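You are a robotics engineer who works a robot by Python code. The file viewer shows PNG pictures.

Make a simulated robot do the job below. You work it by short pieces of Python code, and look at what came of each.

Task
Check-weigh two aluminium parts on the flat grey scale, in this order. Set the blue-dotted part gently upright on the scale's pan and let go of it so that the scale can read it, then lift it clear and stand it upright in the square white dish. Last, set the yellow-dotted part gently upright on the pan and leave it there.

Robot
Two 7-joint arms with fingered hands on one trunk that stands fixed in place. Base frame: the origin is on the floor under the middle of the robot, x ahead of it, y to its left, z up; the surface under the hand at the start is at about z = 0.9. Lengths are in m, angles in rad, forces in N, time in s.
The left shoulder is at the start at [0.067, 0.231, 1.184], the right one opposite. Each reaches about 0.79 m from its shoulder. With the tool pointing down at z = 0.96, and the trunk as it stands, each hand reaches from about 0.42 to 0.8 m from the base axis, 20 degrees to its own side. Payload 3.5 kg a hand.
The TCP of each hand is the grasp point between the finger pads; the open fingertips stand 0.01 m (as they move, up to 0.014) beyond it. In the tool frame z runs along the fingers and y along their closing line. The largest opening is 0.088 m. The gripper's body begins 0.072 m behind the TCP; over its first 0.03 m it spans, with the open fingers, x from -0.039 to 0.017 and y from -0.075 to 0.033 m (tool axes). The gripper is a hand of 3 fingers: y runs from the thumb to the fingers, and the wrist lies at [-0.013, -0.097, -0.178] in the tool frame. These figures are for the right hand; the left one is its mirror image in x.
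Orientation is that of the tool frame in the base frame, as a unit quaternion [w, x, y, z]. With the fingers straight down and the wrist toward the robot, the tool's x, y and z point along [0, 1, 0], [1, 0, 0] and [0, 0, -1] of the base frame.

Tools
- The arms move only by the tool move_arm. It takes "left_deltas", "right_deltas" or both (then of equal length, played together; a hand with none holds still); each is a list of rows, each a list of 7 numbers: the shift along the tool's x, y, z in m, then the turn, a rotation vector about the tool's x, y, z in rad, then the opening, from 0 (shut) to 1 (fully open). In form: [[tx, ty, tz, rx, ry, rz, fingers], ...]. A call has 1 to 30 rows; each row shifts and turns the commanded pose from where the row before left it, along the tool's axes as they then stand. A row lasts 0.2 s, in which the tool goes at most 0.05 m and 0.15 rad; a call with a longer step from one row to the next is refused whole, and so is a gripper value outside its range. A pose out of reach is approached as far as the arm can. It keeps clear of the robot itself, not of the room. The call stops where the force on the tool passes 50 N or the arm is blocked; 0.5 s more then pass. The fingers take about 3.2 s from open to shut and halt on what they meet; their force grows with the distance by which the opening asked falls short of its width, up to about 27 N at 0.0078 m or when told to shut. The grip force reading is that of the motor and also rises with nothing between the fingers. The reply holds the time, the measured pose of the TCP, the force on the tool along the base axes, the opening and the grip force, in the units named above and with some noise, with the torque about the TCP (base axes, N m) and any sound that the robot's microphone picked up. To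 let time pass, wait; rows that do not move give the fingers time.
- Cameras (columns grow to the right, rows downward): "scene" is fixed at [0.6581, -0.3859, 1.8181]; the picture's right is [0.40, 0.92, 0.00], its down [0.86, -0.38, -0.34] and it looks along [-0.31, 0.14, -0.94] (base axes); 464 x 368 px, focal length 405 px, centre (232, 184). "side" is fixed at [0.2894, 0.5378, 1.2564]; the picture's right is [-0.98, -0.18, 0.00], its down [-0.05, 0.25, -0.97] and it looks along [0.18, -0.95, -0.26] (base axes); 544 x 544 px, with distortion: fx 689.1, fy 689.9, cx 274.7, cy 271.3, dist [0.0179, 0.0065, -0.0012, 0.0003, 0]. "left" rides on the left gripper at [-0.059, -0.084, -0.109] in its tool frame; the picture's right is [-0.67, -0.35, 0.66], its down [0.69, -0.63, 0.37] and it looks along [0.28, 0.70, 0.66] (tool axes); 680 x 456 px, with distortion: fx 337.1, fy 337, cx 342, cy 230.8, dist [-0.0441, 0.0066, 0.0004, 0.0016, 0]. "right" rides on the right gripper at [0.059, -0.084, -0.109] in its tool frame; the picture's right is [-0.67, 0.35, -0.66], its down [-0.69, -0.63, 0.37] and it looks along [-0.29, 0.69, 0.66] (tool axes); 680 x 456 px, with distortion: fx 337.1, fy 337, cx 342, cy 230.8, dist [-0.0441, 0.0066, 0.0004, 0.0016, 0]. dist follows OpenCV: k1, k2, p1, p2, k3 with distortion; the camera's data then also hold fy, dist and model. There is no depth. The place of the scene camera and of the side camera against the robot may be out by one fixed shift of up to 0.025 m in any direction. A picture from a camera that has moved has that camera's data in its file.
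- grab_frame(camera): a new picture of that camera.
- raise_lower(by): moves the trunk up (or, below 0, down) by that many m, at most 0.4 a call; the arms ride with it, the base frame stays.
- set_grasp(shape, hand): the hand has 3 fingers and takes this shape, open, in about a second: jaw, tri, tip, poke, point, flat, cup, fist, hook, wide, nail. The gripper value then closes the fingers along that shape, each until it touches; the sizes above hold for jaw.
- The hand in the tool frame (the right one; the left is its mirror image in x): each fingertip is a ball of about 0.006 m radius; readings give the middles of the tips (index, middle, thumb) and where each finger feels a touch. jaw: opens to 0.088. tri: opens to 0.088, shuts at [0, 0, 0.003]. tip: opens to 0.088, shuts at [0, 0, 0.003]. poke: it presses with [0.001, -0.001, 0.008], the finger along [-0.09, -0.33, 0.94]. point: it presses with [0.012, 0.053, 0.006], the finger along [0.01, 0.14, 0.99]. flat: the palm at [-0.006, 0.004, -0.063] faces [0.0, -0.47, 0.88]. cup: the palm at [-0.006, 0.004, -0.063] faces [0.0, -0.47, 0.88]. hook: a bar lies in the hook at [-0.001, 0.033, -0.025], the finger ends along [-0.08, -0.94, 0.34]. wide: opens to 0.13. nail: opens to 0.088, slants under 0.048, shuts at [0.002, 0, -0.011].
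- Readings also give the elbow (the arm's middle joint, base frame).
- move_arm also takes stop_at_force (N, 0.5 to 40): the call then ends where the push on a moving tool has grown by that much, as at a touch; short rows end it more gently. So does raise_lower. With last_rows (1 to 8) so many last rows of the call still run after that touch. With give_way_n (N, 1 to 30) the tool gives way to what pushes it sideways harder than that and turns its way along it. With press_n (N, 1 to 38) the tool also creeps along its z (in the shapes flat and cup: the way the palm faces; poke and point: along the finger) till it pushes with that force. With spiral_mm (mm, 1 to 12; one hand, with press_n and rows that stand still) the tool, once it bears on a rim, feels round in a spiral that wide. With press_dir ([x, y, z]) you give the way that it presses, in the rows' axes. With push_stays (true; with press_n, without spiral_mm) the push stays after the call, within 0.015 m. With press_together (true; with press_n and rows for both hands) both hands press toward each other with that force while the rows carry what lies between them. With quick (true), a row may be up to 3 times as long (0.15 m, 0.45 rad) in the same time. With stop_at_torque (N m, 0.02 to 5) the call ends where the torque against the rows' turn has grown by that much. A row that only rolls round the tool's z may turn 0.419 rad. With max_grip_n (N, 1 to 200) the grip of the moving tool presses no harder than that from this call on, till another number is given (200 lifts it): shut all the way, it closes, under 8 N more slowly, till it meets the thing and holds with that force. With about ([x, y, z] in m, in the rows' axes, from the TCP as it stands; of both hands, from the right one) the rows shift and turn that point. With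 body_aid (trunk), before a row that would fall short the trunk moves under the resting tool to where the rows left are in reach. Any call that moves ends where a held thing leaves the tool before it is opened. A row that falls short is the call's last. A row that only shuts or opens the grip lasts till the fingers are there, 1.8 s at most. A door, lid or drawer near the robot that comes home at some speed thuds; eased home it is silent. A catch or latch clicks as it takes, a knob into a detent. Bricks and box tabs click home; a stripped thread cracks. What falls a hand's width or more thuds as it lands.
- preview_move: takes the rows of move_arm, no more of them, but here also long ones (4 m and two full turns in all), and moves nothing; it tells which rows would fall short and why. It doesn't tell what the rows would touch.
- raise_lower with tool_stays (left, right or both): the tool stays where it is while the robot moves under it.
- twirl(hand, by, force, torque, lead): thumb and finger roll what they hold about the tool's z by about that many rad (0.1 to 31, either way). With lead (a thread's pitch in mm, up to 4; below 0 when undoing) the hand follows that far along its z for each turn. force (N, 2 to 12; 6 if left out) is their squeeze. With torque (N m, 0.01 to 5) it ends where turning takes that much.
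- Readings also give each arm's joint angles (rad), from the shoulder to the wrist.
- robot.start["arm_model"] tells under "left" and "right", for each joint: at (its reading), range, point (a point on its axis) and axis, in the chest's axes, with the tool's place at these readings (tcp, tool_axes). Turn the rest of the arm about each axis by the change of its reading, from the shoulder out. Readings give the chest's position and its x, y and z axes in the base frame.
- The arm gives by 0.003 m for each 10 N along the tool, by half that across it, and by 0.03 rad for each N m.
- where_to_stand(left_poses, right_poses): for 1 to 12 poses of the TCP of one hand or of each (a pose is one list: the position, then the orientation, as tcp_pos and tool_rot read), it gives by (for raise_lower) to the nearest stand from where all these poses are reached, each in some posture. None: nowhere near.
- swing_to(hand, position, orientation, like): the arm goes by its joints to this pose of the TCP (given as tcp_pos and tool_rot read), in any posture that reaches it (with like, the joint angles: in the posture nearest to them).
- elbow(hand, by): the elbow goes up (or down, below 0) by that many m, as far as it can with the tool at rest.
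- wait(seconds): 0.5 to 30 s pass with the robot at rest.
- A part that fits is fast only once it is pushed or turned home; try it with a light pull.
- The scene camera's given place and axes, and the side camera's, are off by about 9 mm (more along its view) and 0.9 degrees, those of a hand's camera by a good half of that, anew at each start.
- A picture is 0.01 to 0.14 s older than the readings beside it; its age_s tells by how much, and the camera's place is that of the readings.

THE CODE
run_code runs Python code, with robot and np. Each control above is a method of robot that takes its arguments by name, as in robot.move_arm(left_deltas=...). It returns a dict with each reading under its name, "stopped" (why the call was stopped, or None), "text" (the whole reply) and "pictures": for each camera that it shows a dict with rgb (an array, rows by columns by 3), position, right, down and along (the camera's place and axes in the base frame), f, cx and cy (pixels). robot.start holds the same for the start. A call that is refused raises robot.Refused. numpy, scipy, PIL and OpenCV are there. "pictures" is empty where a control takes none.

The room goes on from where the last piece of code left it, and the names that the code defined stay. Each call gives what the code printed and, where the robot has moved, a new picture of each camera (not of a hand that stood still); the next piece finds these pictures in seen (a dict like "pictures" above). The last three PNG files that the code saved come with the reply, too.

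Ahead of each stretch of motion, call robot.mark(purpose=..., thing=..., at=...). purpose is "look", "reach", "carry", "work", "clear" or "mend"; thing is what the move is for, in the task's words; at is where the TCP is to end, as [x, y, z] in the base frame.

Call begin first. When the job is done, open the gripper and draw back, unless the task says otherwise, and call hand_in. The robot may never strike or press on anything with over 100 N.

Request:
begin()

```text
The code runs in /workdir/runs/start0.
clock: 0.0
left_tcp_pos: [0.4683, -0.0677, 1.2048]
left_tool_rot: [0.0, 0.707, 0.707, 0.0]
left_contact_force: [-0.6, -0.2, 0.0]
left_wrist_torque: [-0.03, 0.01, 0.03]
left_gripper_width: 0.0876
left_grasp_force: 0.0
left_shape: jaw
left_fingertips: [[-0.0057, 0.0494, 0.0012], [0.0092, 0.0501, 0.0034], [-0.0001, -0.05, 0.0008]]
left_joint angles: [2.274, 0.59, -1.379, 1.555, 2.131, -1.854, 2.056]
left_elbow: [0.3137, 0.2287, 1.3586]
right_tcp_pos: [0.3201, -0.4605, 1.1708]
right_tool_rot: [0.0, 0.706, 0.708, 0.0]
right_contact_force: [0.3, -0.2, -0.1]
right_wrist_torque: [-0.02, 0.0, -0.03]
right_gripper_width: 0.0879
right_grasp_force: 0.1
right_shape: jaw
right_fingertips: [[0.0052, 0.0492, 0.0023], [-0.009, 0.0505, 0.0036], [0.0, -0.0492, 0.0007]]
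right_joint angles: [-0.593, 1.499, 1.384, 2.061, 2.323, -1.894, 0.942]
right_elbow: [-0.0012, -0.5372, 1.1829]
trunk travel left (down, up): [-0.236, 0.219]
chest position: [0.0111, -0.002, 1.1603]
chest axes: [[0.9916, 0.0006, -0.1292], [-0.0004, 1.0, 0.0019], [0.1292, -0.0018, 0.9916]]
at 0 s; pictures: scene, right, left, side
```

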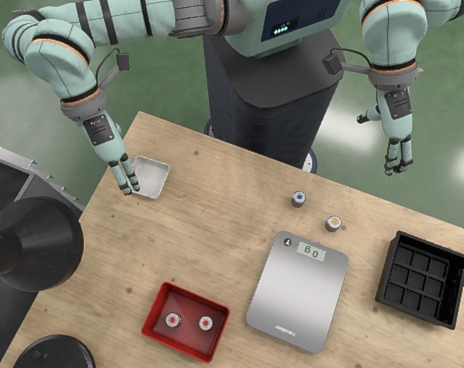

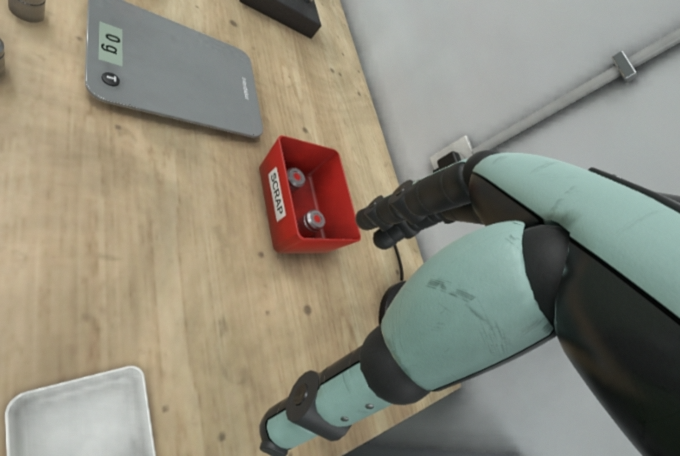

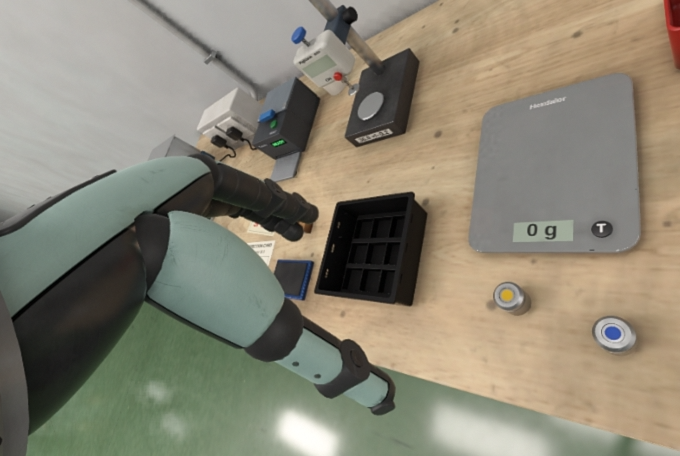

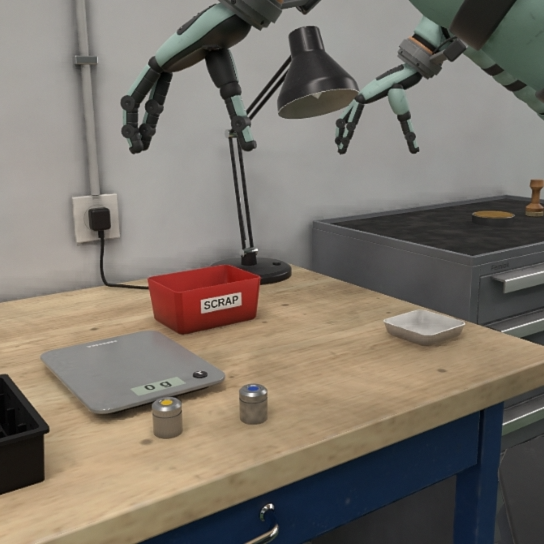

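```python
import numpy as np, cv2
from PIL import Image
S=robot.start
print(S.keys())
for k,p in S['pictures'].items():
    print(k,{a:(b if a!='rgb' else b.shape) for a,b in p.items()})
print(S['arm_model'])
def up(p,box,s,name):
    im=Image.fromarray(p['rgb']).crop(box)
    im=im.resize((im.width*s,im.height*s),Image.BICUBIC); im.save(name)
P=S['pictures']
up(P['scene'],(0,0,464,368),3,'a.png')
up(P['side'],(0,230,544,480),3,'b.png')
up(P['left'],(440,40,680,380),4,'c.png')
```

```text
dict_keys(['stopped', 'text', 'clock', 'left_tcp_pos', 'left_tool_rot', 'left_contact_force', 'left_wrist_torque', 'left_gripper_width', 'left_grasp_force', 'left_shape', 'left_fingertips', 'left_joint angles', 'left_elbow', 'right_tcp_pos', 'right_tool_rot', 'right_contact_force', 'right_wrist_torque', 'right_gripper_width', 'right_grasp_force', 'right_shape', 'right_fingertips', 'right_joint angles', 'right_elbow', 'trunk travel left (down, up)', 'chest position', 'chest axes', 'pictures', 'arm_model'])
scene {'position': array([ 0.6581, -0.3859,  1.8181]), 'right': array([0.403 , 0.9152, 0.    ]), 'down': array([ 0.8597, -0.3786, -0.343 ]), 'along': array([-0.3139,  0.1382, -0.9393]), 'f': 405.2, 'cx': 232.0, 'cy': 184.0, 'age_s': 0.088, 'rgb': (368, 464, 3)}
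right {'position': array([ 0.2361, -0.4015,  1.2817]), 'right': array([ 0.3497, -0.6692,  0.6557]), 'down': array([-0.6287, -0.6864, -0.3652]), 'along': array([ 0.6945, -0.2846, -0.6608]), 'f': 337.1, 'cx': 342.0, 'cy': 230.8, 'fy': 337.0, 'dist': array([-0.0441,  0.0066,  0.0004,  0.0016,  0.    ]), 'model': 'radial', 'age_s': 0.024, 'rgb': (456, 680, 3)}
left {'position': array([ 0.3842, -0.1273,  1.3143]), 'right': array([-0.3491, -0.6708, -0.6543]), 'down': array([-0.6303,  0.6848, -0.3657]), 'along': array([ 0.6935,  0.2847, -0.6619]), 'f': 337.1, 'cx': 342.0, 'cy': 230.8, 'fy': 337.0, 'dist': array([-0.0441,  0.0066,  0.0004,  0.0016,  0.    ]), 'model': 'radial', 'age_s': 0.023, 'rgb': (456, 680, 3)}
side {'position': array([0.2894, 0.5378, 1.2564]), 'right': array([-0.9833, -0.1823,  0.    ]), 'down': array([-0.0465,  0.2509, -0.9669]), 'along': array([ 0.1762, -0.9507, -0.2552]), 'f': 689.1, 'cx': 274.7, 'cy': 271.3, 'fy': 689.9, 'dist': array([ 0.0179,  0.0065, -0.0012,  0.0003,  0.    ]), 'model': 'radial', 'age_s': 0.118, 'rgb': (544, 544, 3)}
{'left': {'at': [2.27416, 0.5894, -1.37968, 1.55596, 2.13192, -1.85441, 2.05652], 'range': [[-1.15192, 2.96706], [-0.40143, 2.56563], [-2.56563, 2.56563], [0.03491, 2.51327], [-2.86234, 2.86234], [-2.86234, 2.86234], [-3.00197, 3.00197]], 'point': [[0.0375, 0.1752, 0.0006], [0.0527, 0.2329, 0.0319], [0.1186, 0.2411, 0.0931], [0.275, 0.2315, 0.2371], [0.3053, 0.1436, 0.2608], [0.325, -0.0496, 0.2697], [0.3635, -0.0497, 0.2304]], 'axis': [[0.0004, -0.9559, -0.2937], [-0.6484, -0.2239, 0.7277], [-0.7296, -0.0905, -0.6779], [0.6779, 0.0354, -0.7343], [-0.1013, 0.9938, -0.0456], [-0.8969, 0.4036, -0.181], [-0.7008, 0.002, 0.7134]], 'slides': [False, False, False, False, False, False, False], 'tcp': [0.4442, -0.0627, 0.106],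 'tool_axes': [[-0.0002, 1.0, -0.0029], [0.9915, 0.0006, 0.1303], [0.1303, -0.0029, -0.9915]]}, 'right': {'at': [-0.59359, 1.49906, 1.38387, 2.06054, 2.32234, -1.89368, 0.94178], 'range': [[-1.15192, 2.96706], [-0.40143, 2.56563], [-2.56563, 2.56563], [0.03491, 2.51327], [-2.86234, 2.86234], [-2.86234, 2.86234], [-3.00197, 3.00197]], 'point': [[0.0374, -0.1708, 0.0013], [0.0263, -0.2372, 0.0046], [0.0079, -0.3256, 0.0037], [-0.0158, -0.5362, 0.0225], [0.0505, -0.5328, 0.0918], [0.1831, -0.4684, 0.2185], [0.2216, -0.4685, 0.1793]], 'axis': [[-0.0008, -0.9548, 0.2973], [-0.83, 0.1665, 0.5323], [-0.2034, -0.979, -0.0109], [-0.7191, 0.1418, 0.6803], [0.6821, 0.3316, 0.6518], [0.8505, -0.5081, 0.1358], [0.7007, -0.0021, -0.7134]], 'slides': [False, False, False, False, False, False, False], 'tcp': [0.3023, -0.4562, 0.0548], 'tool_axes': [[-0.001, 1.0, -0.004], [0.9915, 0.0015, 0.1303], [0.1303, -0.0038, -0.9915]]}}
at 0 s; pictures: a.png, b.png, c.png
```

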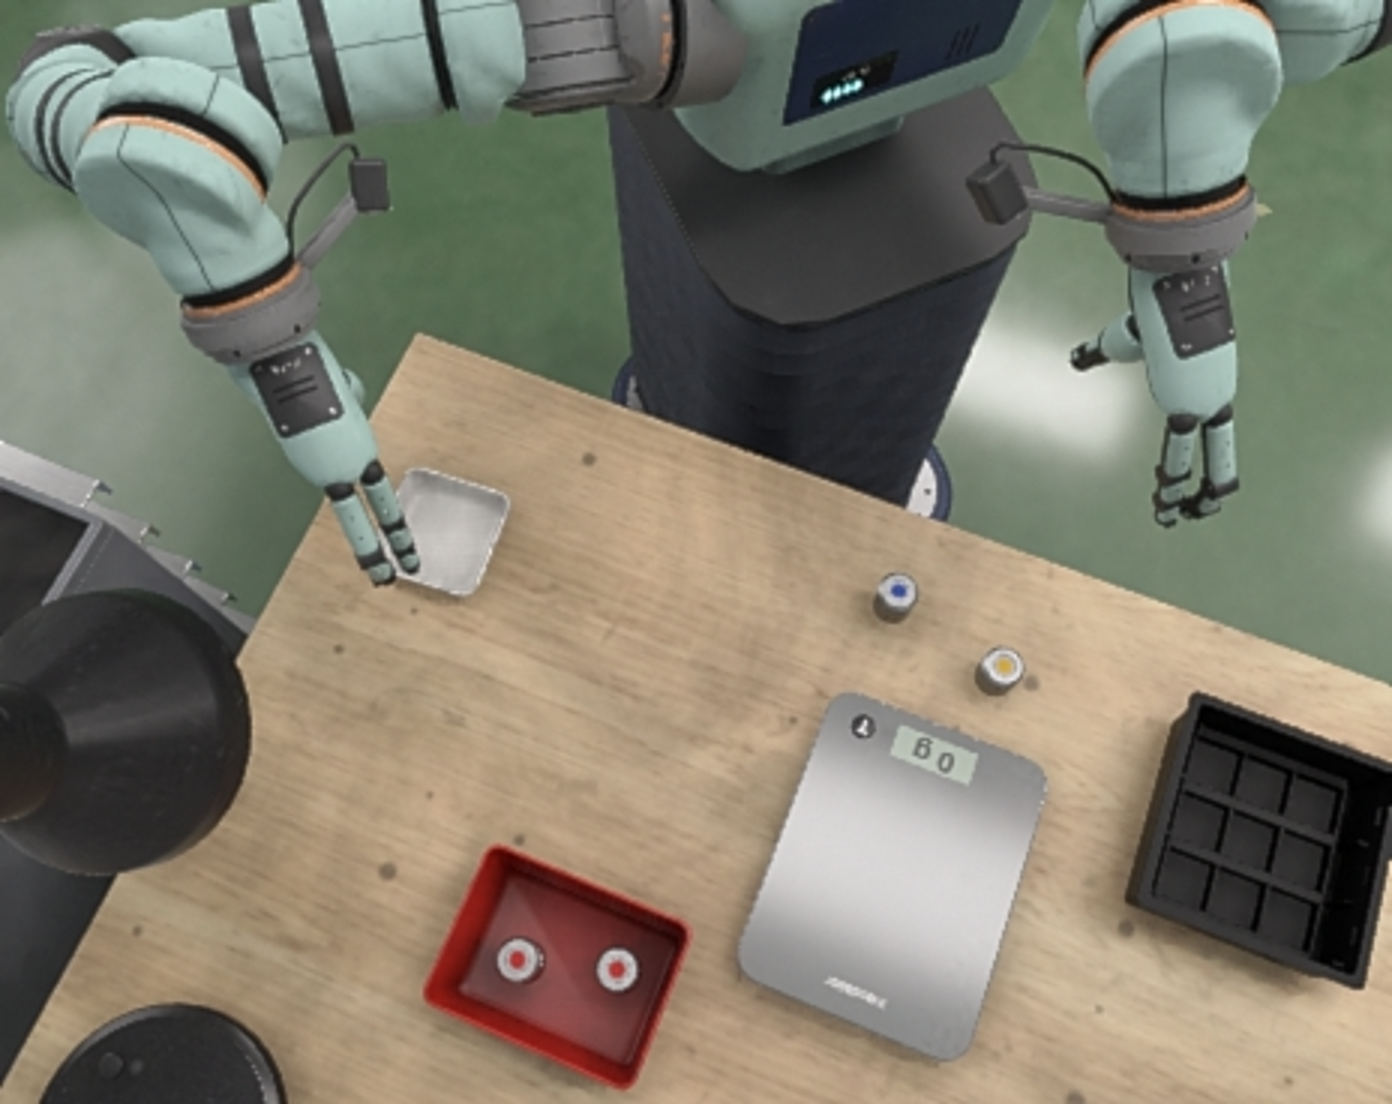

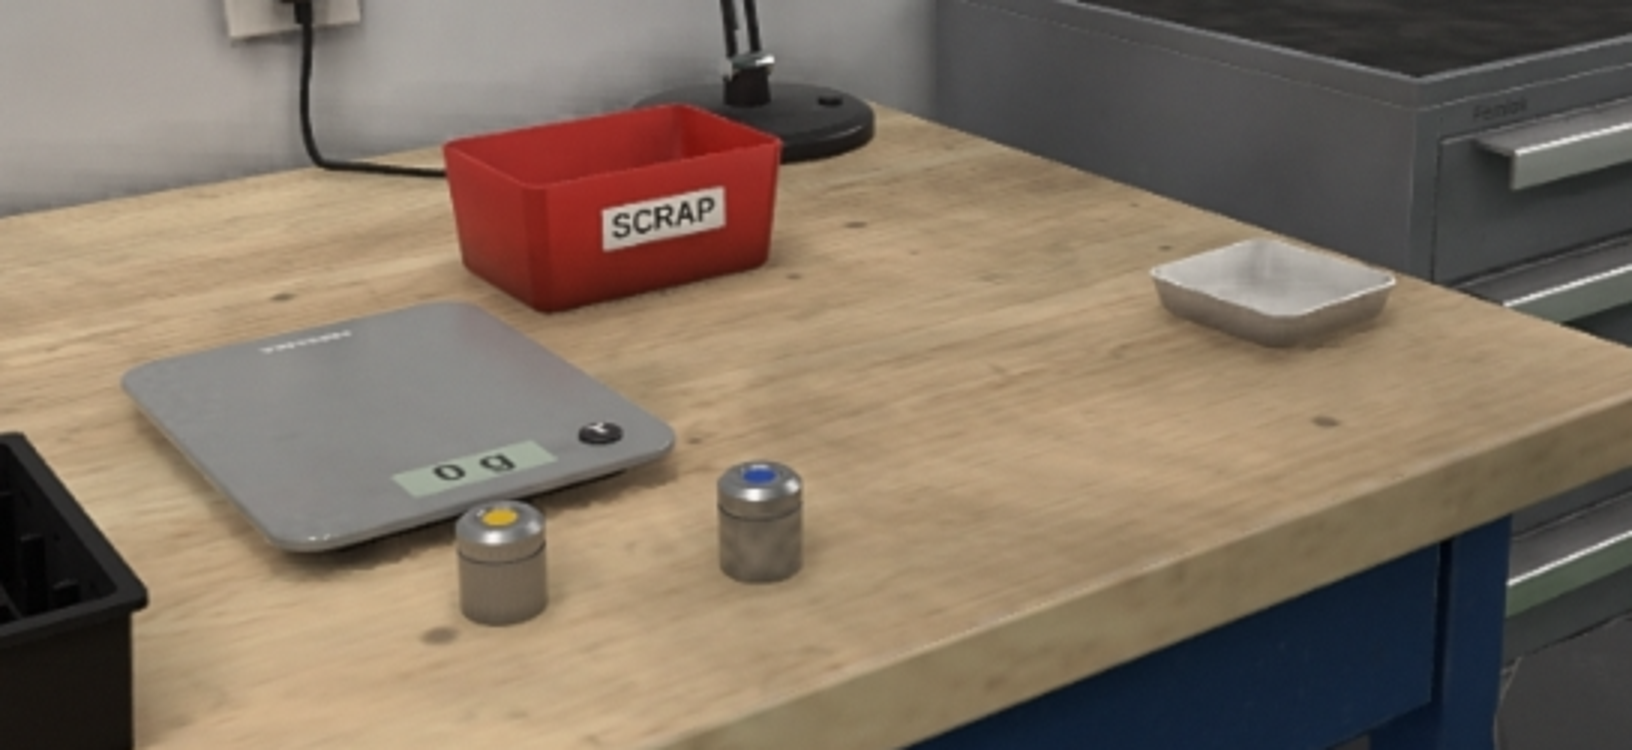

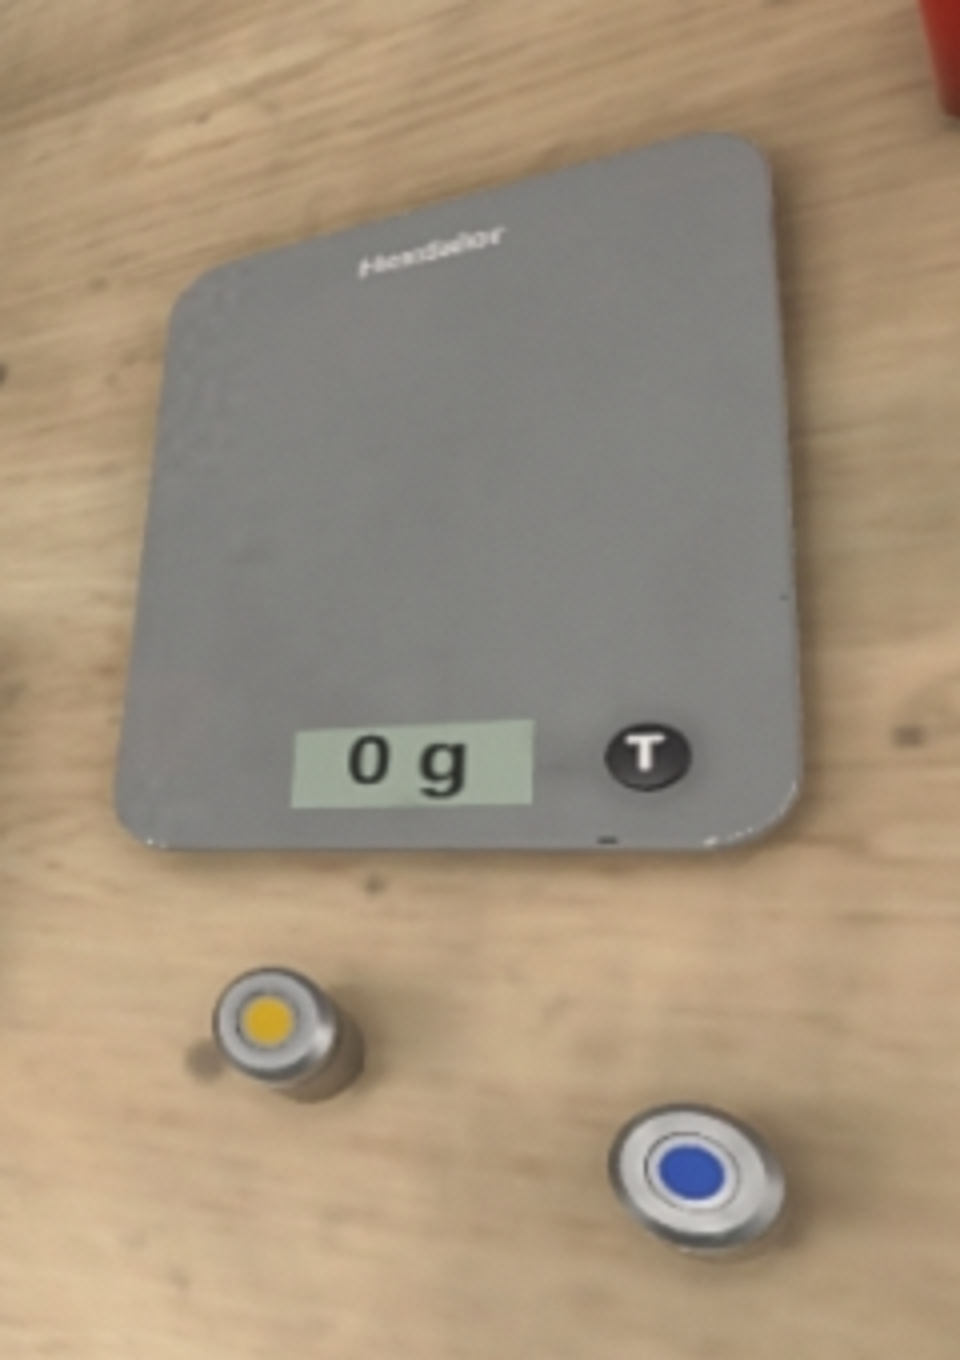

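```python
up(P['right'],(0,0,340,230),4,'a.png')
up(P['right'],(0,226,340,456),4,'b.png')
up(P['scene'],(230,170,400,368),7,'c.png')
```

```text
at 0 s; pictures: a.png, b.png, c.png
```

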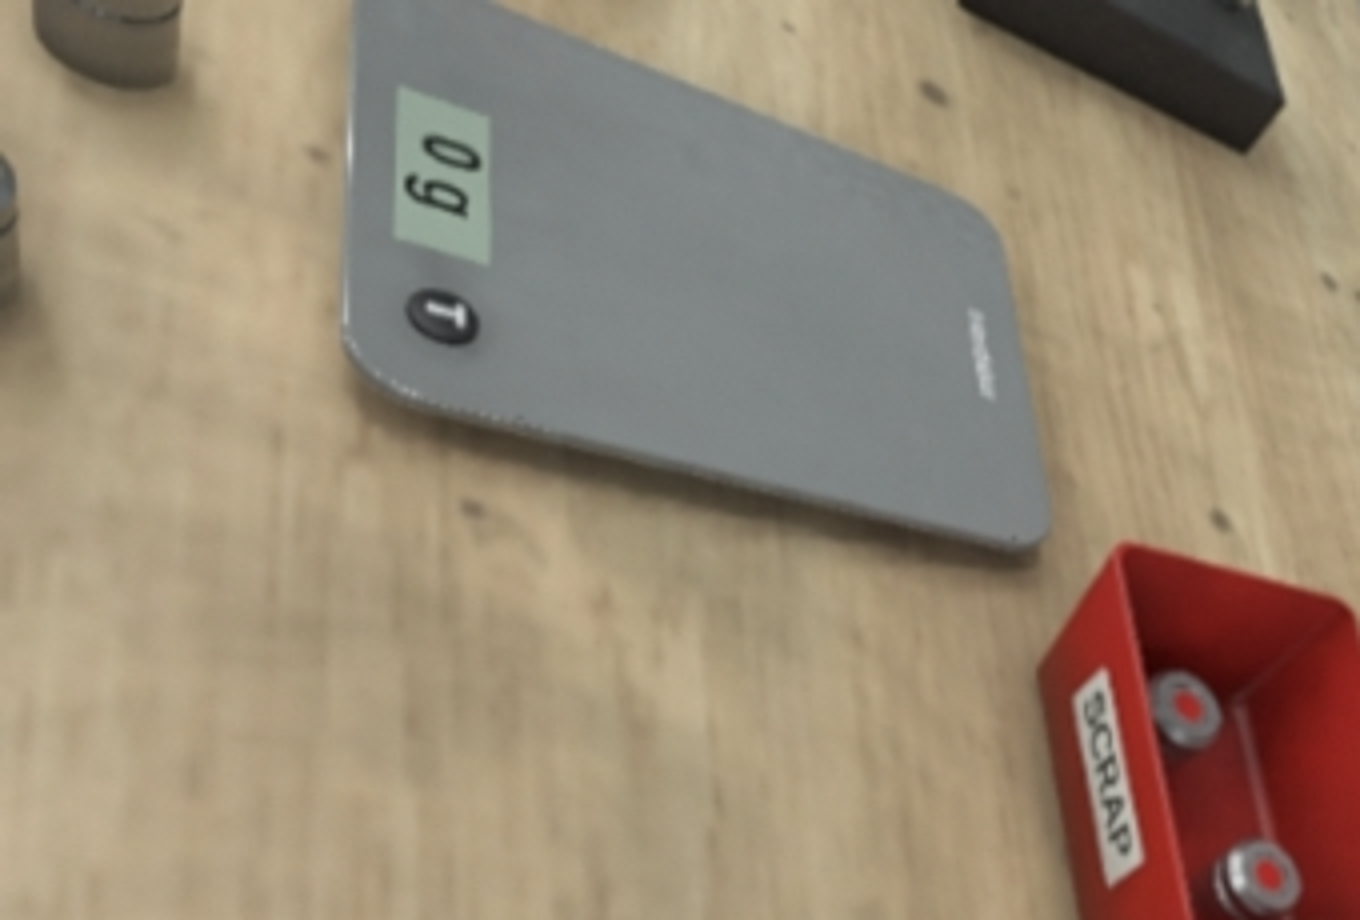

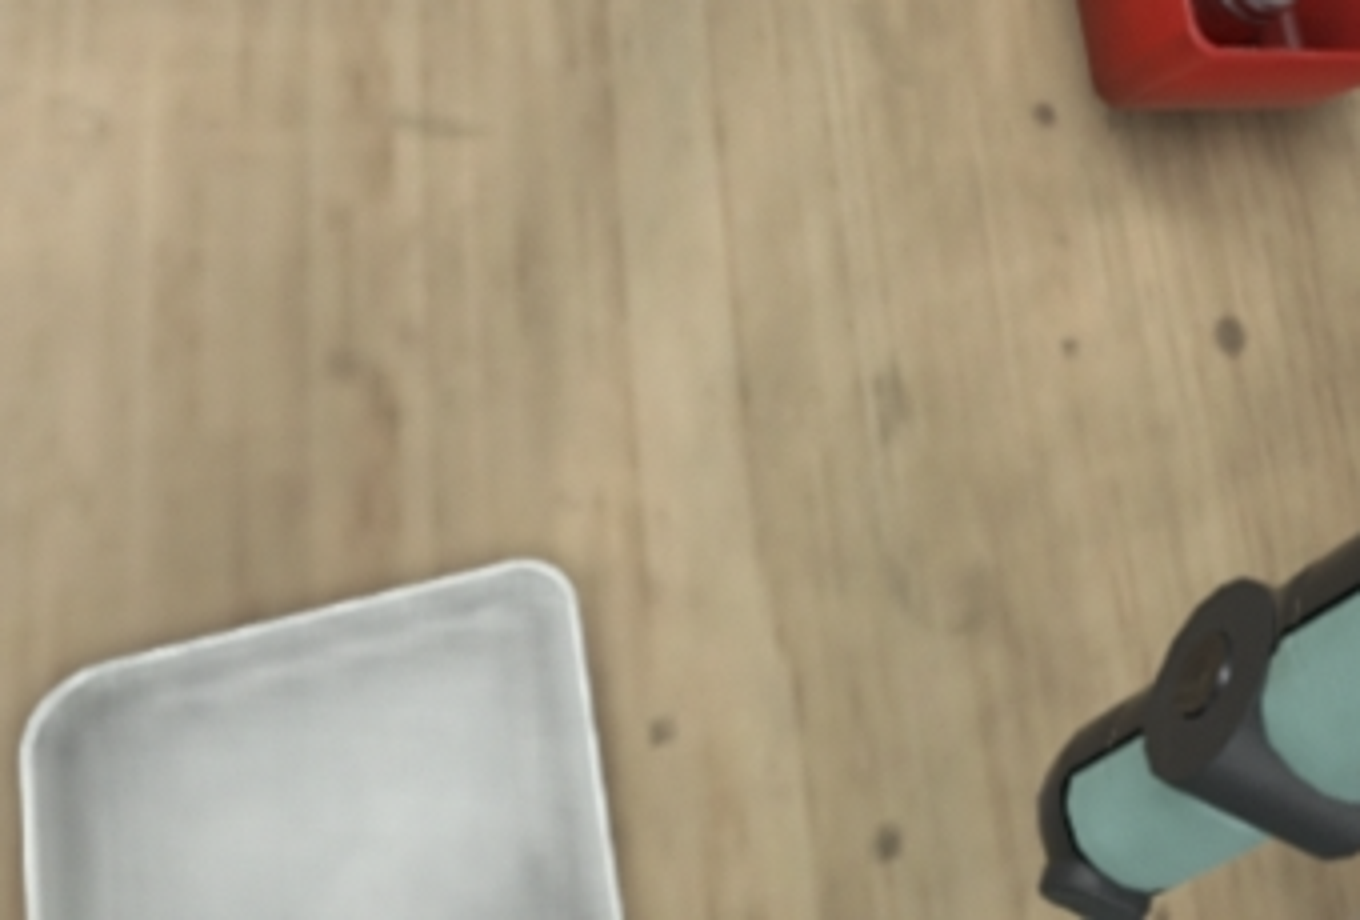

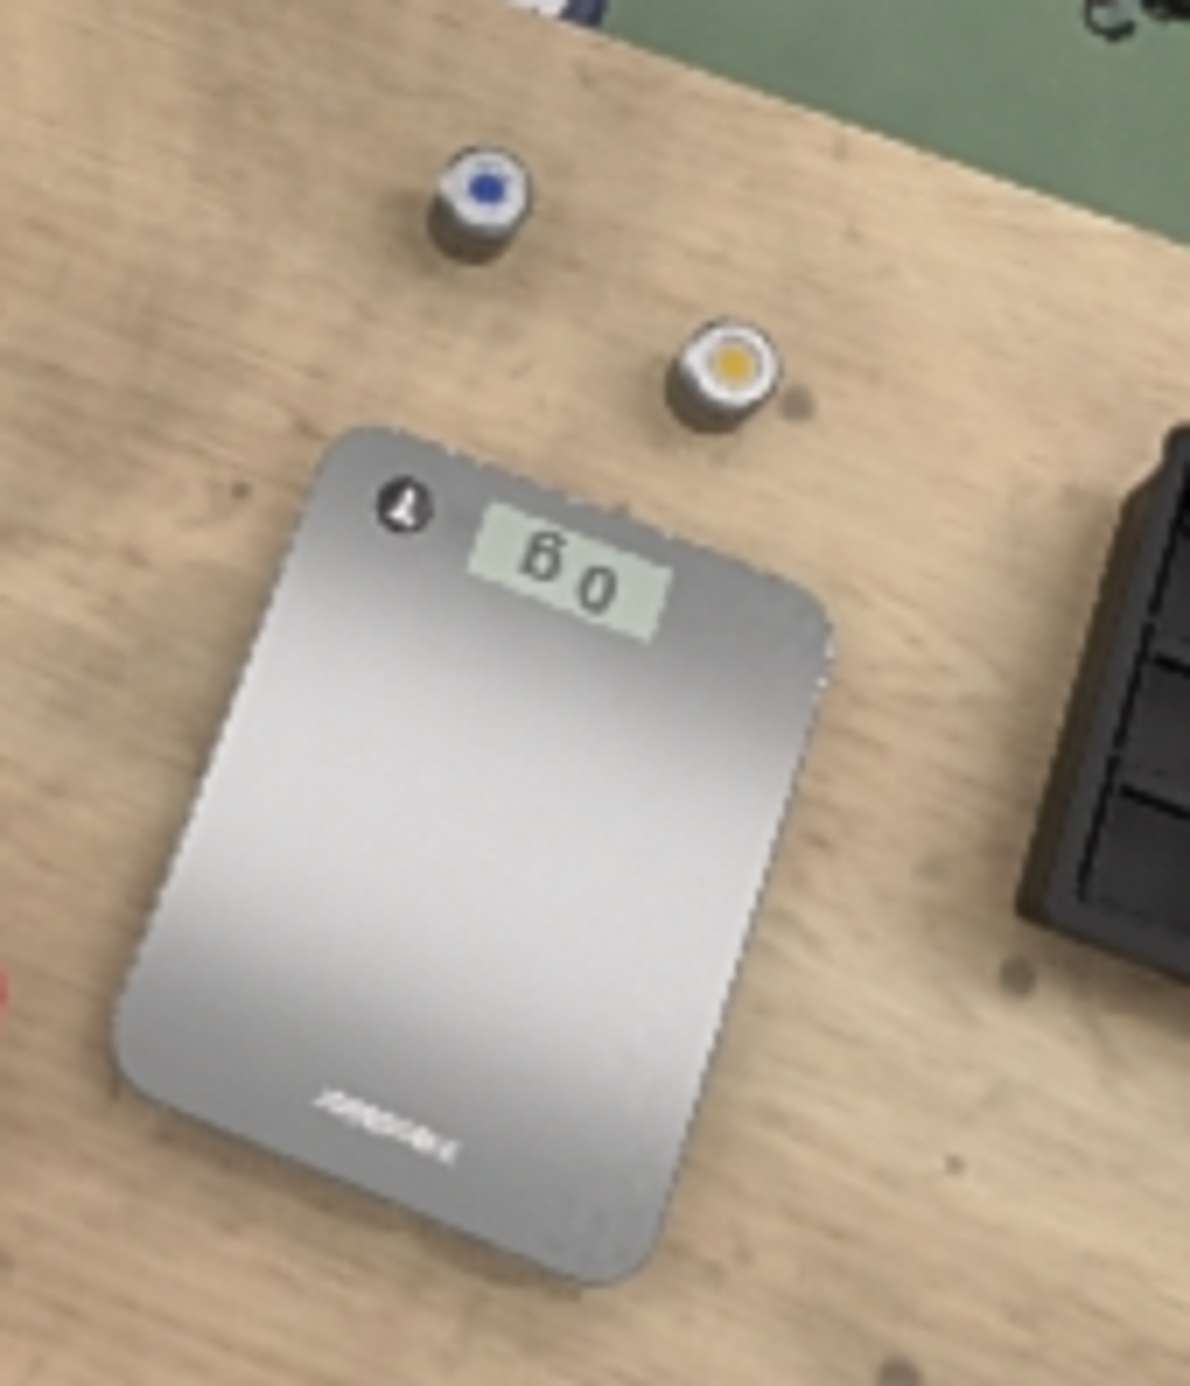

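```python
from scipy.spatial.transform import Rotation as Rot
from scipy.optimize import least_squares
def camR(p):
    M=np.stack([p['right'],p['down'],p['along']],1)
    U,_,V=np.linalg.svd(M); return U@V
def corr(p,d):
    R=camR(p)
    return np.array(p['position'])+R@d[:3], R@Rot.from_rotvec(d[3:]).as_matrix()
def proj(p,X,d=np.zeros(6)):
    c,R=corr(p,d)
    q=(np.atleast_2d(X)-c)@R
    x,y=q[:,0]/q[:,2],q[:,1]/q[:,2]
    if 'dist' in p:
        k1,k2,p1,p2,k3=p['dist']; r2=x*x+y*y
        f=1+k1*r2+k2*r2**2+k3*r2**3
        x,y=x*f+2*p1*x*y+p2*(r2+2*x*x), y*f+p1*(r2+2*y*y)+2*p2*x*y
    return np.stack([p['f']*x+p['cx'],p.get('fy',p['f'])*y+p['cy']],1)
def ray(p,uv,d=np.zeros(6)):
    c,R=corr(p,d)
    K=np.array([[p['f'],0,p['cx']],[0,p.get('fy',p['f']),p['cy']],[0,0,1]])
    n=cv2.undistortPoints(np.array([[uv]],float),K,np.array(p.get('dist',np.zeros(5)),float))[0,0]
    v=R@np.array([n[0],n[1],1]); return c,v/np.linalg.norm(v)
def onz(p,uv,z,d=np.zeros(6)):
    c,v=ray(p,uv,d); return c+v*(z-c[2])/v[2]
def tri(rs):
    A=np.zeros((3,3));b=np.zeros(3)
    for c,v in rs:
        M=np.eye(3)-np.outer(v,v);A+=M;b+=M@c
    return np.linalg.solve(A,b)
sc7=lambda u,v:(230+u/7,170+v/7)
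sc3=lambda u,v:(u/3,v/3)
sd=lambda u,v:(u/3,230+v/3)
lf=lambda u,v:(440+u/4,40+v/4)
r1=lambda u,v:(u/4,v/4)
r2=lambda u,v:(u/4,226+v/4)
views={k:(k,P[k]) for k in P}
obs={
'blue':{'scene':sc7(487,188),'side':sd(758,474),'left':lf(692,1172)},
'yellow':{'scene':sc7(733,364),'side':sd(500,517),'left':lf(267,1020)},
'd1':{'scene':sc7(490,500),'side':sd(557,459),'left':lf(533,803),'right':r1(393,238)},
'd2':{'scene':sc7(674,569),'side':sd(411,498),'left':lf(290,808),'right':r1(399,85)},
'd3':{'scene':sc7(651,644),'side':sd(391,476),'left':lf(296,731),'right':r1(490,118)},
'd4':{'scene':sc7(465,572),'side':sd(535,439),'left':lf(534,718),'right':r1(491,266)},
'logo':{'scene':sc7(388,1126),'side':sd(305,343),'left':lf(432,252),'right':r1(980,354)},
'k1':{'scene':sc7(797,403),'side':sd(440,635),'left':lf(205,1060)},
'k2':{'scene':sc7(240,490),'side':sd(694,440),'left':lf(908,737),'right':r1(472,509)},
'k3':{'left':lf(374,884),'right':r1(318,154),'scene':sc7(622,508)},
'k4':{'scene':sc7(1017,976),'right':r1(933,93)},
'k5':{'scene':sc3(588,459),'side':sd(1326,421)},
'k6':{'scene':sc3(387,871),'side':sd(855,225),'right':r2(1229,336)},
'k7':{'scene':sc3(519,839),'side':sd(793,276),'right':r2(1044,114)},
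'k8':{'scene':sc3(339,649),'side':sd(1165,247),'right':r2(887,844)},
'k9':{'scene':sc3(414,610),'right':r2(661,732)},
'red1':{'scene':sc3(617,969),'right':r1(1189,708)},
'red2':{'scene':sc3(517,960),'right':r1(1269,877)},
}
cams=['scene','side','left','right']
def BA(obs,views,extra=None):
    names=list(obs)
    X0=np.array([tri([ray(views[v][1],uv) for v,uv in obs[n].items()]) for n in names])
    def unpack(x): return {c:x[6*i:6*i+6] for i,c in enumerate(cams)}, dict(zip(names,x[26:].reshape(-1,3))), x[24],x[25]
    def res(x):
        D,X,zt,zs=unpack(x); r=[]
        for c in cams:
            s=(0.015,0.012) if c in('scene','side') else (0.003,0.006)
            r+=list(D[c][:3]/s[0])+list(D[c][3:]/s[1])
        for n in names:
            for v,uv in obs[n].items():
                c,p=views[v]
                r+=list((proj(p,X[n],D[c])[0]-uv)/0.6)
            if n[0]=='k': r.append((X[n][2]-zt)/0.0003)
            if n in('d1','d2','d3','d4','logo'): r.append((X[n][2]-zs)/0.0005)
        if extra: r+=list(extra(D,X,zt,zs))
        return np.array(r)
    o=least_squares(res,np.r_[np.zeros(24),0.9,0.92,X0.ravel()],x_scale=0.01)
    cov=np.linalg.inv(o.jac.T@o.jac); sdv=np.sqrt(np.diag(cov))
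    print('cost',o.cost,len(o.fun),'max',abs(o.fun).max(),'sd',sdv[24:29].round(4))
    return unpack(o.x)
D,X,zt,zs=BA(obs,views)
np.set_printoptions(precision=4,suppress=True)
print(zt,zs)
for c in D: print(c,D[c])
for n in X: print(n,X[n])
def qR(q): return Rot.from_quat([q[1],q[2],q[3],q[0]]).as_matrix()
def tips(S,h): return np.array(S[h+'_tcp_pos'])+np.array(S[h+'_fingertips'])@qR(S[h+'_tool_rot']).T
from PIL import ImageDraw
def over(p,d,pts,box,s,name):
    im=Image.fromarray(p['rgb']).crop(box); im=im.resize((im.width*s,im.height*s),Image.BICUBIC)
    dr=ImageDraw.Draw(im)
    for u,v in proj(p,np.array(pts),d):
        u=(u-box[0])*s;v=(v-box[1])*s; dr.ellipse([u-2,v-2,u+2,v+2],fill=(255,0,0))
    im.save(name)
T=np.r_[tips(S,'left'),tips(S,'right')]
over(P['side'],D['side'],T,(100,70,440,180),4,'a.png')
over(P['scene'],D['scene'],T,(90,90,440,210),4,'b.png')
over(P['right'],D['right'],T[3:],(220,160,480,456),4,'c.png')
```

```text
cost 2226.6978912734876 148 max 40.44140799773497 sd [0.005  0.0049 0.0028 0.0028 0.0048]
0.9171980302685512 0.9300575680701312
scene [-0.0452  0.0566  0.0175  0.0869  0.0322  0.0208]
side [0.0009 0.0095 0.0086 0.0164 0.0128 0.004 ]
left [-0.0013  0.0076 -0.0073 -0.0053  0.0106  0.0155]
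right [ 0.0032 -0.004   0.0069  0.0036 -0.0413  0.0064]
blue [ 0.428  -0.1374  0.9483]
yellow [ 0.5103 -0.0935  0.9452]
d1 [ 0.5145 -0.1773  0.9303]
d2 [ 0.557  -0.135   0.9301]
d3 [ 0.5729 -0.1526  0.9302]
d4 [ 0.5307 -0.1946  0.9304]
logo [ 0.6648 -0.289   0.9293]
k1 [ 0.5235 -0.0687  0.9164]
k2 [ 0.4765 -0.2441  0.9164]
k3 [ 0.5295 -0.1368  0.9169]
k4 [ 0.7373 -0.1643  0.9186]
k5 [ 0.2193 -0.3     0.9174]
k6 [ 0.4585 -0.553   0.9172]
k7 [ 0.4756 -0.4614  0.917 ]
k8 [ 0.2913 -0.5381  0.9174]
k9 [ 0.2854 -0.4776  0.9174]
red1 [ 0.5887 -0.4313  0.947 ]
red2 [ 0.5563 -0.489   0.9487]
at 0 s; pictures: a.png, b.png, c.png
```

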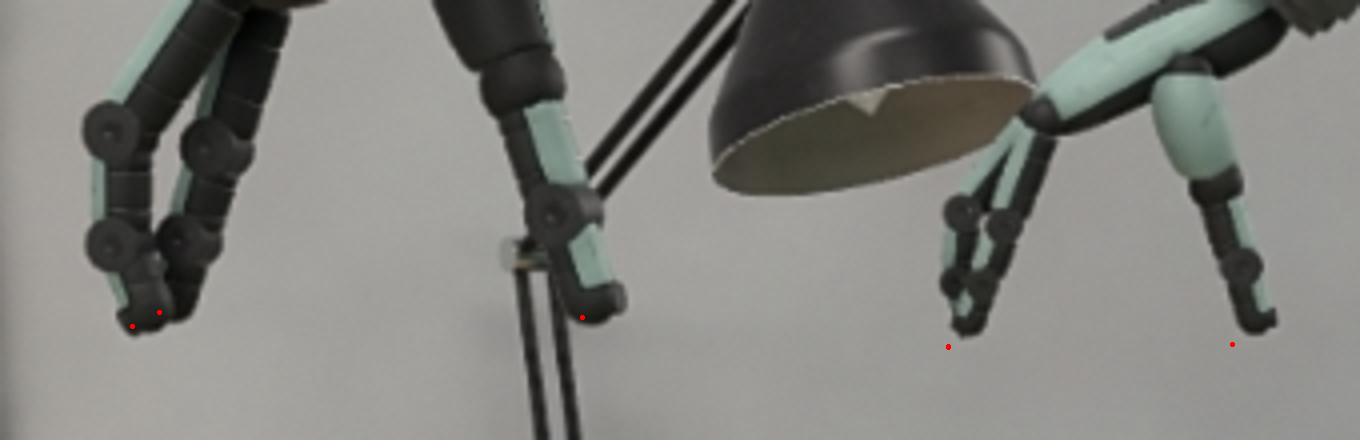

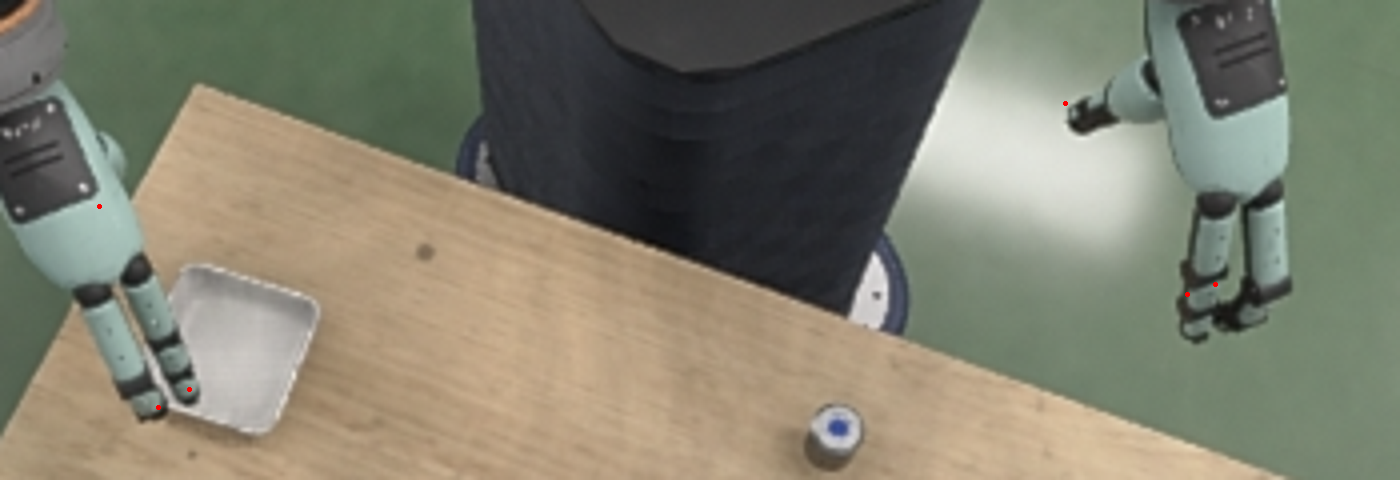

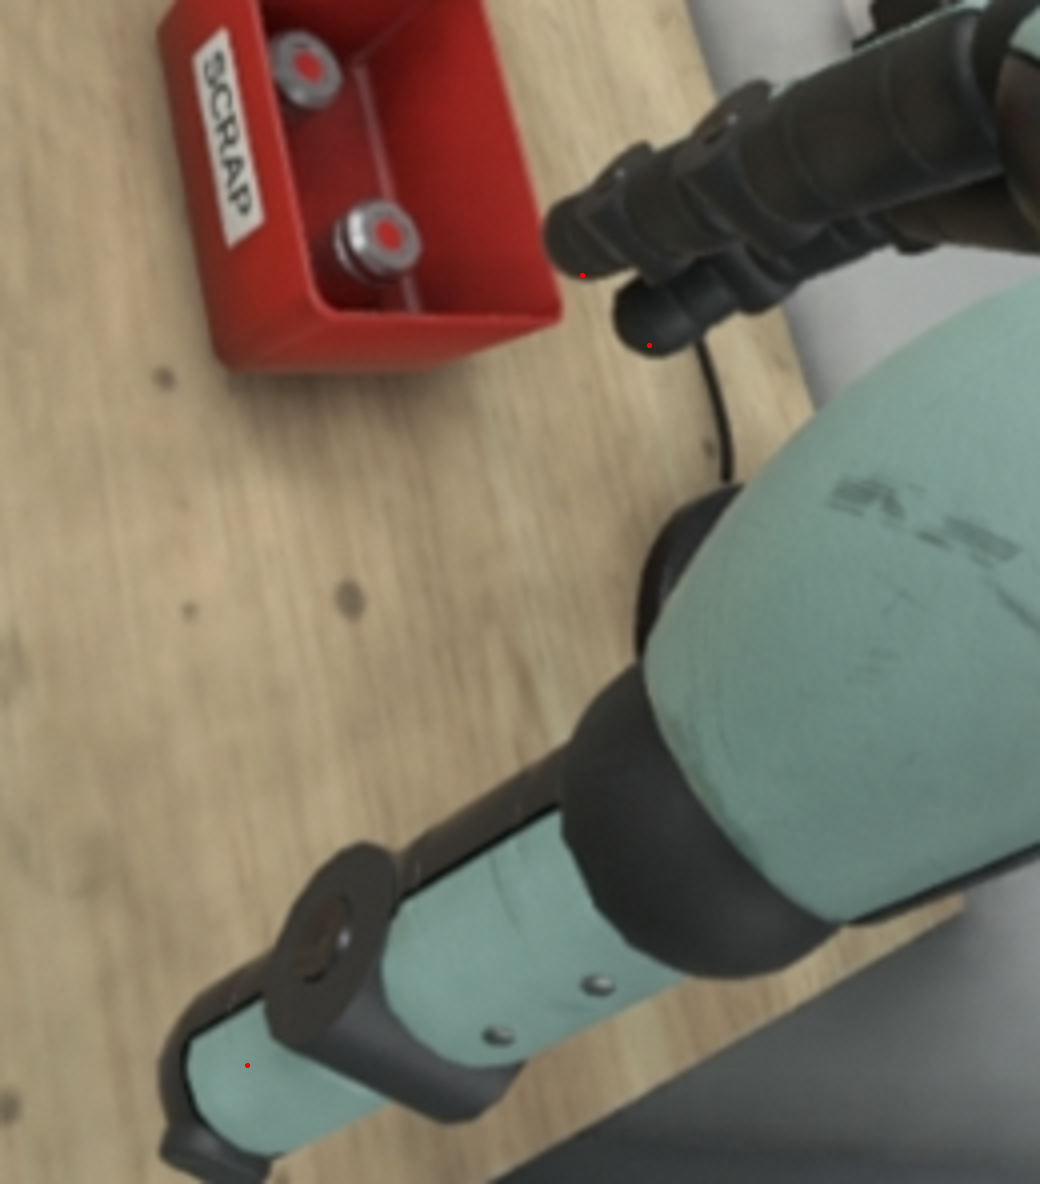

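```python
obs.pop('k4')
TL,TR=tips(S,'left'),tips(S,'right')
anch=[('side',P['side'],TL[2],(100+591/4,70+301/4),1.0),
      ('side',P['side'],TR[2],(100+1254/4,70+318/4),1.0),
      ('side',P['side'],TR[0],(100+967/4,70+321/4),1.0),
      ('side',P['side'],TL[1],(100+147/4,70+310/4),1.0),
      ('scene',P['scene'],TL[2],(90+1084/4,90+119/4),1.0),
      ('right',P['right'],TR[0],(220+587/4,160+237/4),1.5),
      ('right',P['right'],TR[1],(220+655/4,160+316/4),1.5)]
def ex(D,X,zt,zs):
    r=[]
    for c,p,x,uv,s in anch: r+=list((proj(p,x,D[c])[0]-uv)/s)
    return r
for e in (None,ex):
    D,X,zt,zs=BA(obs,views,e)
    print(zt,zs)
    for c in D: print(c,D[c])
    for n in X: print(n,X[n],[np.round(proj(views[v][1],X[n],D[views[v][0]])[0]-uv,1) for v,uv in obs[n].items()])
    print(np.round(ex(D,X,zt,zs),1))
up(P['side'],(370,295,480,360),12,'a.png')
up(P['side'],(140,370,285,450),10,'b.png')
over(P['left'],D['left'],TL,(230,170,430,430),4,'c.png')
```

```text
cost 15.766193948300653 143 max 1.9974834047436711 sd [0.0052 0.0051 0.0029 0.0028 0.005 ]
0.9016829749548889 0.9199313596176991
scene [-0.0128 -0.0045 -0.0026  0.003  -0.0088 -0.0053]
side [ 0.0026  0.0092 -0.0109  0.0103 -0.0001  0.0115]
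left [-0.0003  0.0022 -0.0045 -0.0011  0.0019  0.0017]
right [ 0.0005 -0.0019  0.0051 -0.0013 -0.0009  0.0074]
blue [ 0.4391 -0.1428  0.9378] [array([-0. ,  0.1]), array([0.2, 0. ]), array([-0.1, -0.1])]
yellow [ 0.5231 -0.0962  0.936 ] [array([ 0.1, -0.1]), array([-0.,  0.]), array([ 0. , -0.1])]
d1 [ 0.5299 -0.1838  0.92  ] [array([ 0.1, -0. ]), array([0.4, 0.2]), array([-0.1,  0.3]), array([ 0.5, -0.2])]
d2 [ 0.5738 -0.1405  0.9198] [array([0.1, 0.4]), array([0.7, 0. ]), array([-0.4, -0.3]), array([-0.1, -0.2])]
d3 [ 0.5905 -0.1582  0.92  ] [array([-0.2, -0.3]), array([-0.5,  0. ]), array([ 0.2, -0.2]), array([-0.3,  0.1])]
d4 [ 0.5467 -0.2014  0.9202] [array([ 0.1, -0.4]), array([-1.2,  0.1]), array([0.7, 0.2]), array([-0.1,  0.2])]
logo [ 0.687  -0.297   0.9198] [array([-0. , -0.2]), array([ 0.4, -0.4]), array([-0.7, -0.2]), array([-0.2,  0.4])]
k1 [ 0.5383 -0.0718  0.9016] [array([-0.1, -0.1]), array([ 0.1, -0.1]), array([-0.2, -0. ])]
k2 [ 0.492  -0.2531  0.9017] [array([ 0.3, -0. ]), array([-0.2,  0.1]), array([0.3, 0.3]), array([ 0.4, -0.2])]
k3 [ 0.5473 -0.1419  0.9017] [array([0. , 0.1]), array([-0. , -0.1]), array([-0.1,  0.2])]
k5 [ 0.2245 -0.3171  0.9017] [array([ 0.1, -0.1]), array([-0. , -0.1])]
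k6 [ 0.4759 -0.5756  0.9017] [array([0.1, 0.2]), array([-0.1, -0.2]), array([-0.2,  0.2])]
k7 [ 0.4931 -0.478   0.9017] [array([0.2, 0.3]), array([-0.1, -0. ]), array([-0.2,  0.3])]
k8 [ 0.2985 -0.557   0.9017] [array([-0.1, -0.2]), array([0.3, 0.2]), array([ 0.1, -0.2])]
k9 [ 0.2922 -0.4925  0.9017] [array([0. , 0.1]), array([-0.,  0.])]
red1 [ 0.6078 -0.4439  0.9414] [array([-0.2,  0.1]), array([-0.1, -0.1])]
red2 [ 0.5752 -0.5045  0.9416] [array([-0.1,  0. ]), array([-0. , -0.1])]
[ 4.6  4.5 -1.   3.7  1.   4.2  6.9  5.5 -4.6  1.3 -6.5  2.7 -6.9  1.1]
cost 23.37273491144473 157 max 2.98409558878082 sd [0.0017 0.0016 0.001  0.0013 0.0016]
0.9009828264341814 0.9189825802691963
scene [-0.0171 -0.0025  0.0122  0.0059 -0.0061 -0.0079]
side [ 0.0075  0.0107  0.0025  0.0093 -0.0023  0.0108]
left [ 0.0043  0.0031 -0.0028 -0.0045  0.0058  0.0013]
right [-0.0042 -0.0003  0.009  -0.0001 -0.0013  0.0064]
blue [ 0.4357 -0.1452  0.9368] [array([ 0., -0.]), array([0.3, 0. ]), array([-0.1, -0.1])]
yellow [ 0.5185 -0.099   0.9351] [array([ 0.2, -0.2]), array([-0.1,  0. ]), array([ 0.2, -0. ])]
d1 [ 0.5254 -0.1856  0.919 ] [array([ 0.1, -0. ]), array([0.4, 0.2]), array([-0. ,  0.3]), array([ 0.5, -0.2])]
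d2 [ 0.5687 -0.1428  0.9188] [array([0.1, 0.4]), array([0.7, 0.1]), array([-0.3, -0.4]), array([-0.1, -0.2])]
d3 [ 0.5851 -0.1603  0.919 ] [array([-0.2, -0.3]), array([-0.5,  0. ]), array([ 0.3, -0.2]), array([-0.3,  0.1])]
d4 [ 0.5421 -0.203   0.9192] [array([ 0.1, -0.4]), array([-1.2,  0.1]), array([0.7, 0.3]), array([-0.1,  0.2])]
logo [ 0.6806 -0.297   0.9188] [array([ 0. , -0.1]), array([ 0.4, -0.5]), array([-0.7, -0.1]), array([-0.1,  0.4])]
k1 [ 0.5334 -0.075   0.901 ] [array([-0.1, -0.1]), array([0. , 0.1]), array([-0.1, -0.1])]
k2 [ 0.4881 -0.2541  0.901 ] [array([ 0.2, -0. ]), array([-0. ,  0.1]), array([0.1, 0.4]), array([ 0.4, -0.1])]
k3 [ 0.5425 -0.1442  0.901 ] [array([0.1, 0. ]), array([-0.1, -0.1]), array([-0.1,  0.3])]
k5 [ 0.2247 -0.3175  0.901 ] [array([ 0.1, -0. ]), array([ 0. , -0.1])]
k6 [ 0.473  -0.5717  0.901 ] [array([0. , 0.2]), array([-0. , -0.3]), array([-0.2,  0.1])]
k7 [ 0.4897 -0.4756  0.901 ] [array([0.2, 0.3]), array([-0.1, -0.1]), array([-0.2,  0.2])]
k8 [ 0.298  -0.5537  0.901 ] [array([-0.1, -0.3]), array([0.4, 0.1]), array([ 0.2, -0.2])]
k9 [ 0.2917 -0.4901  0.901 ] [array([0., 0.]), array([-0.,  0.])]
red1 [ 0.6027 -0.4419  0.9401] [array([-0.2,  0.1]), array([-0.1, -0.1])]
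red2 [ 0.5707 -0.5017  0.9402] [array([-0.1,  0. ]), array([-0., -0.])]
[ 0.2 -0.7 -0.9  0.2  0.1  0.8  0.2  0.4 -0.6  0.4 -0.1  0.7 -0.5 -0.5]
at 0 s; pictures: a.png, b.png, c.png
```

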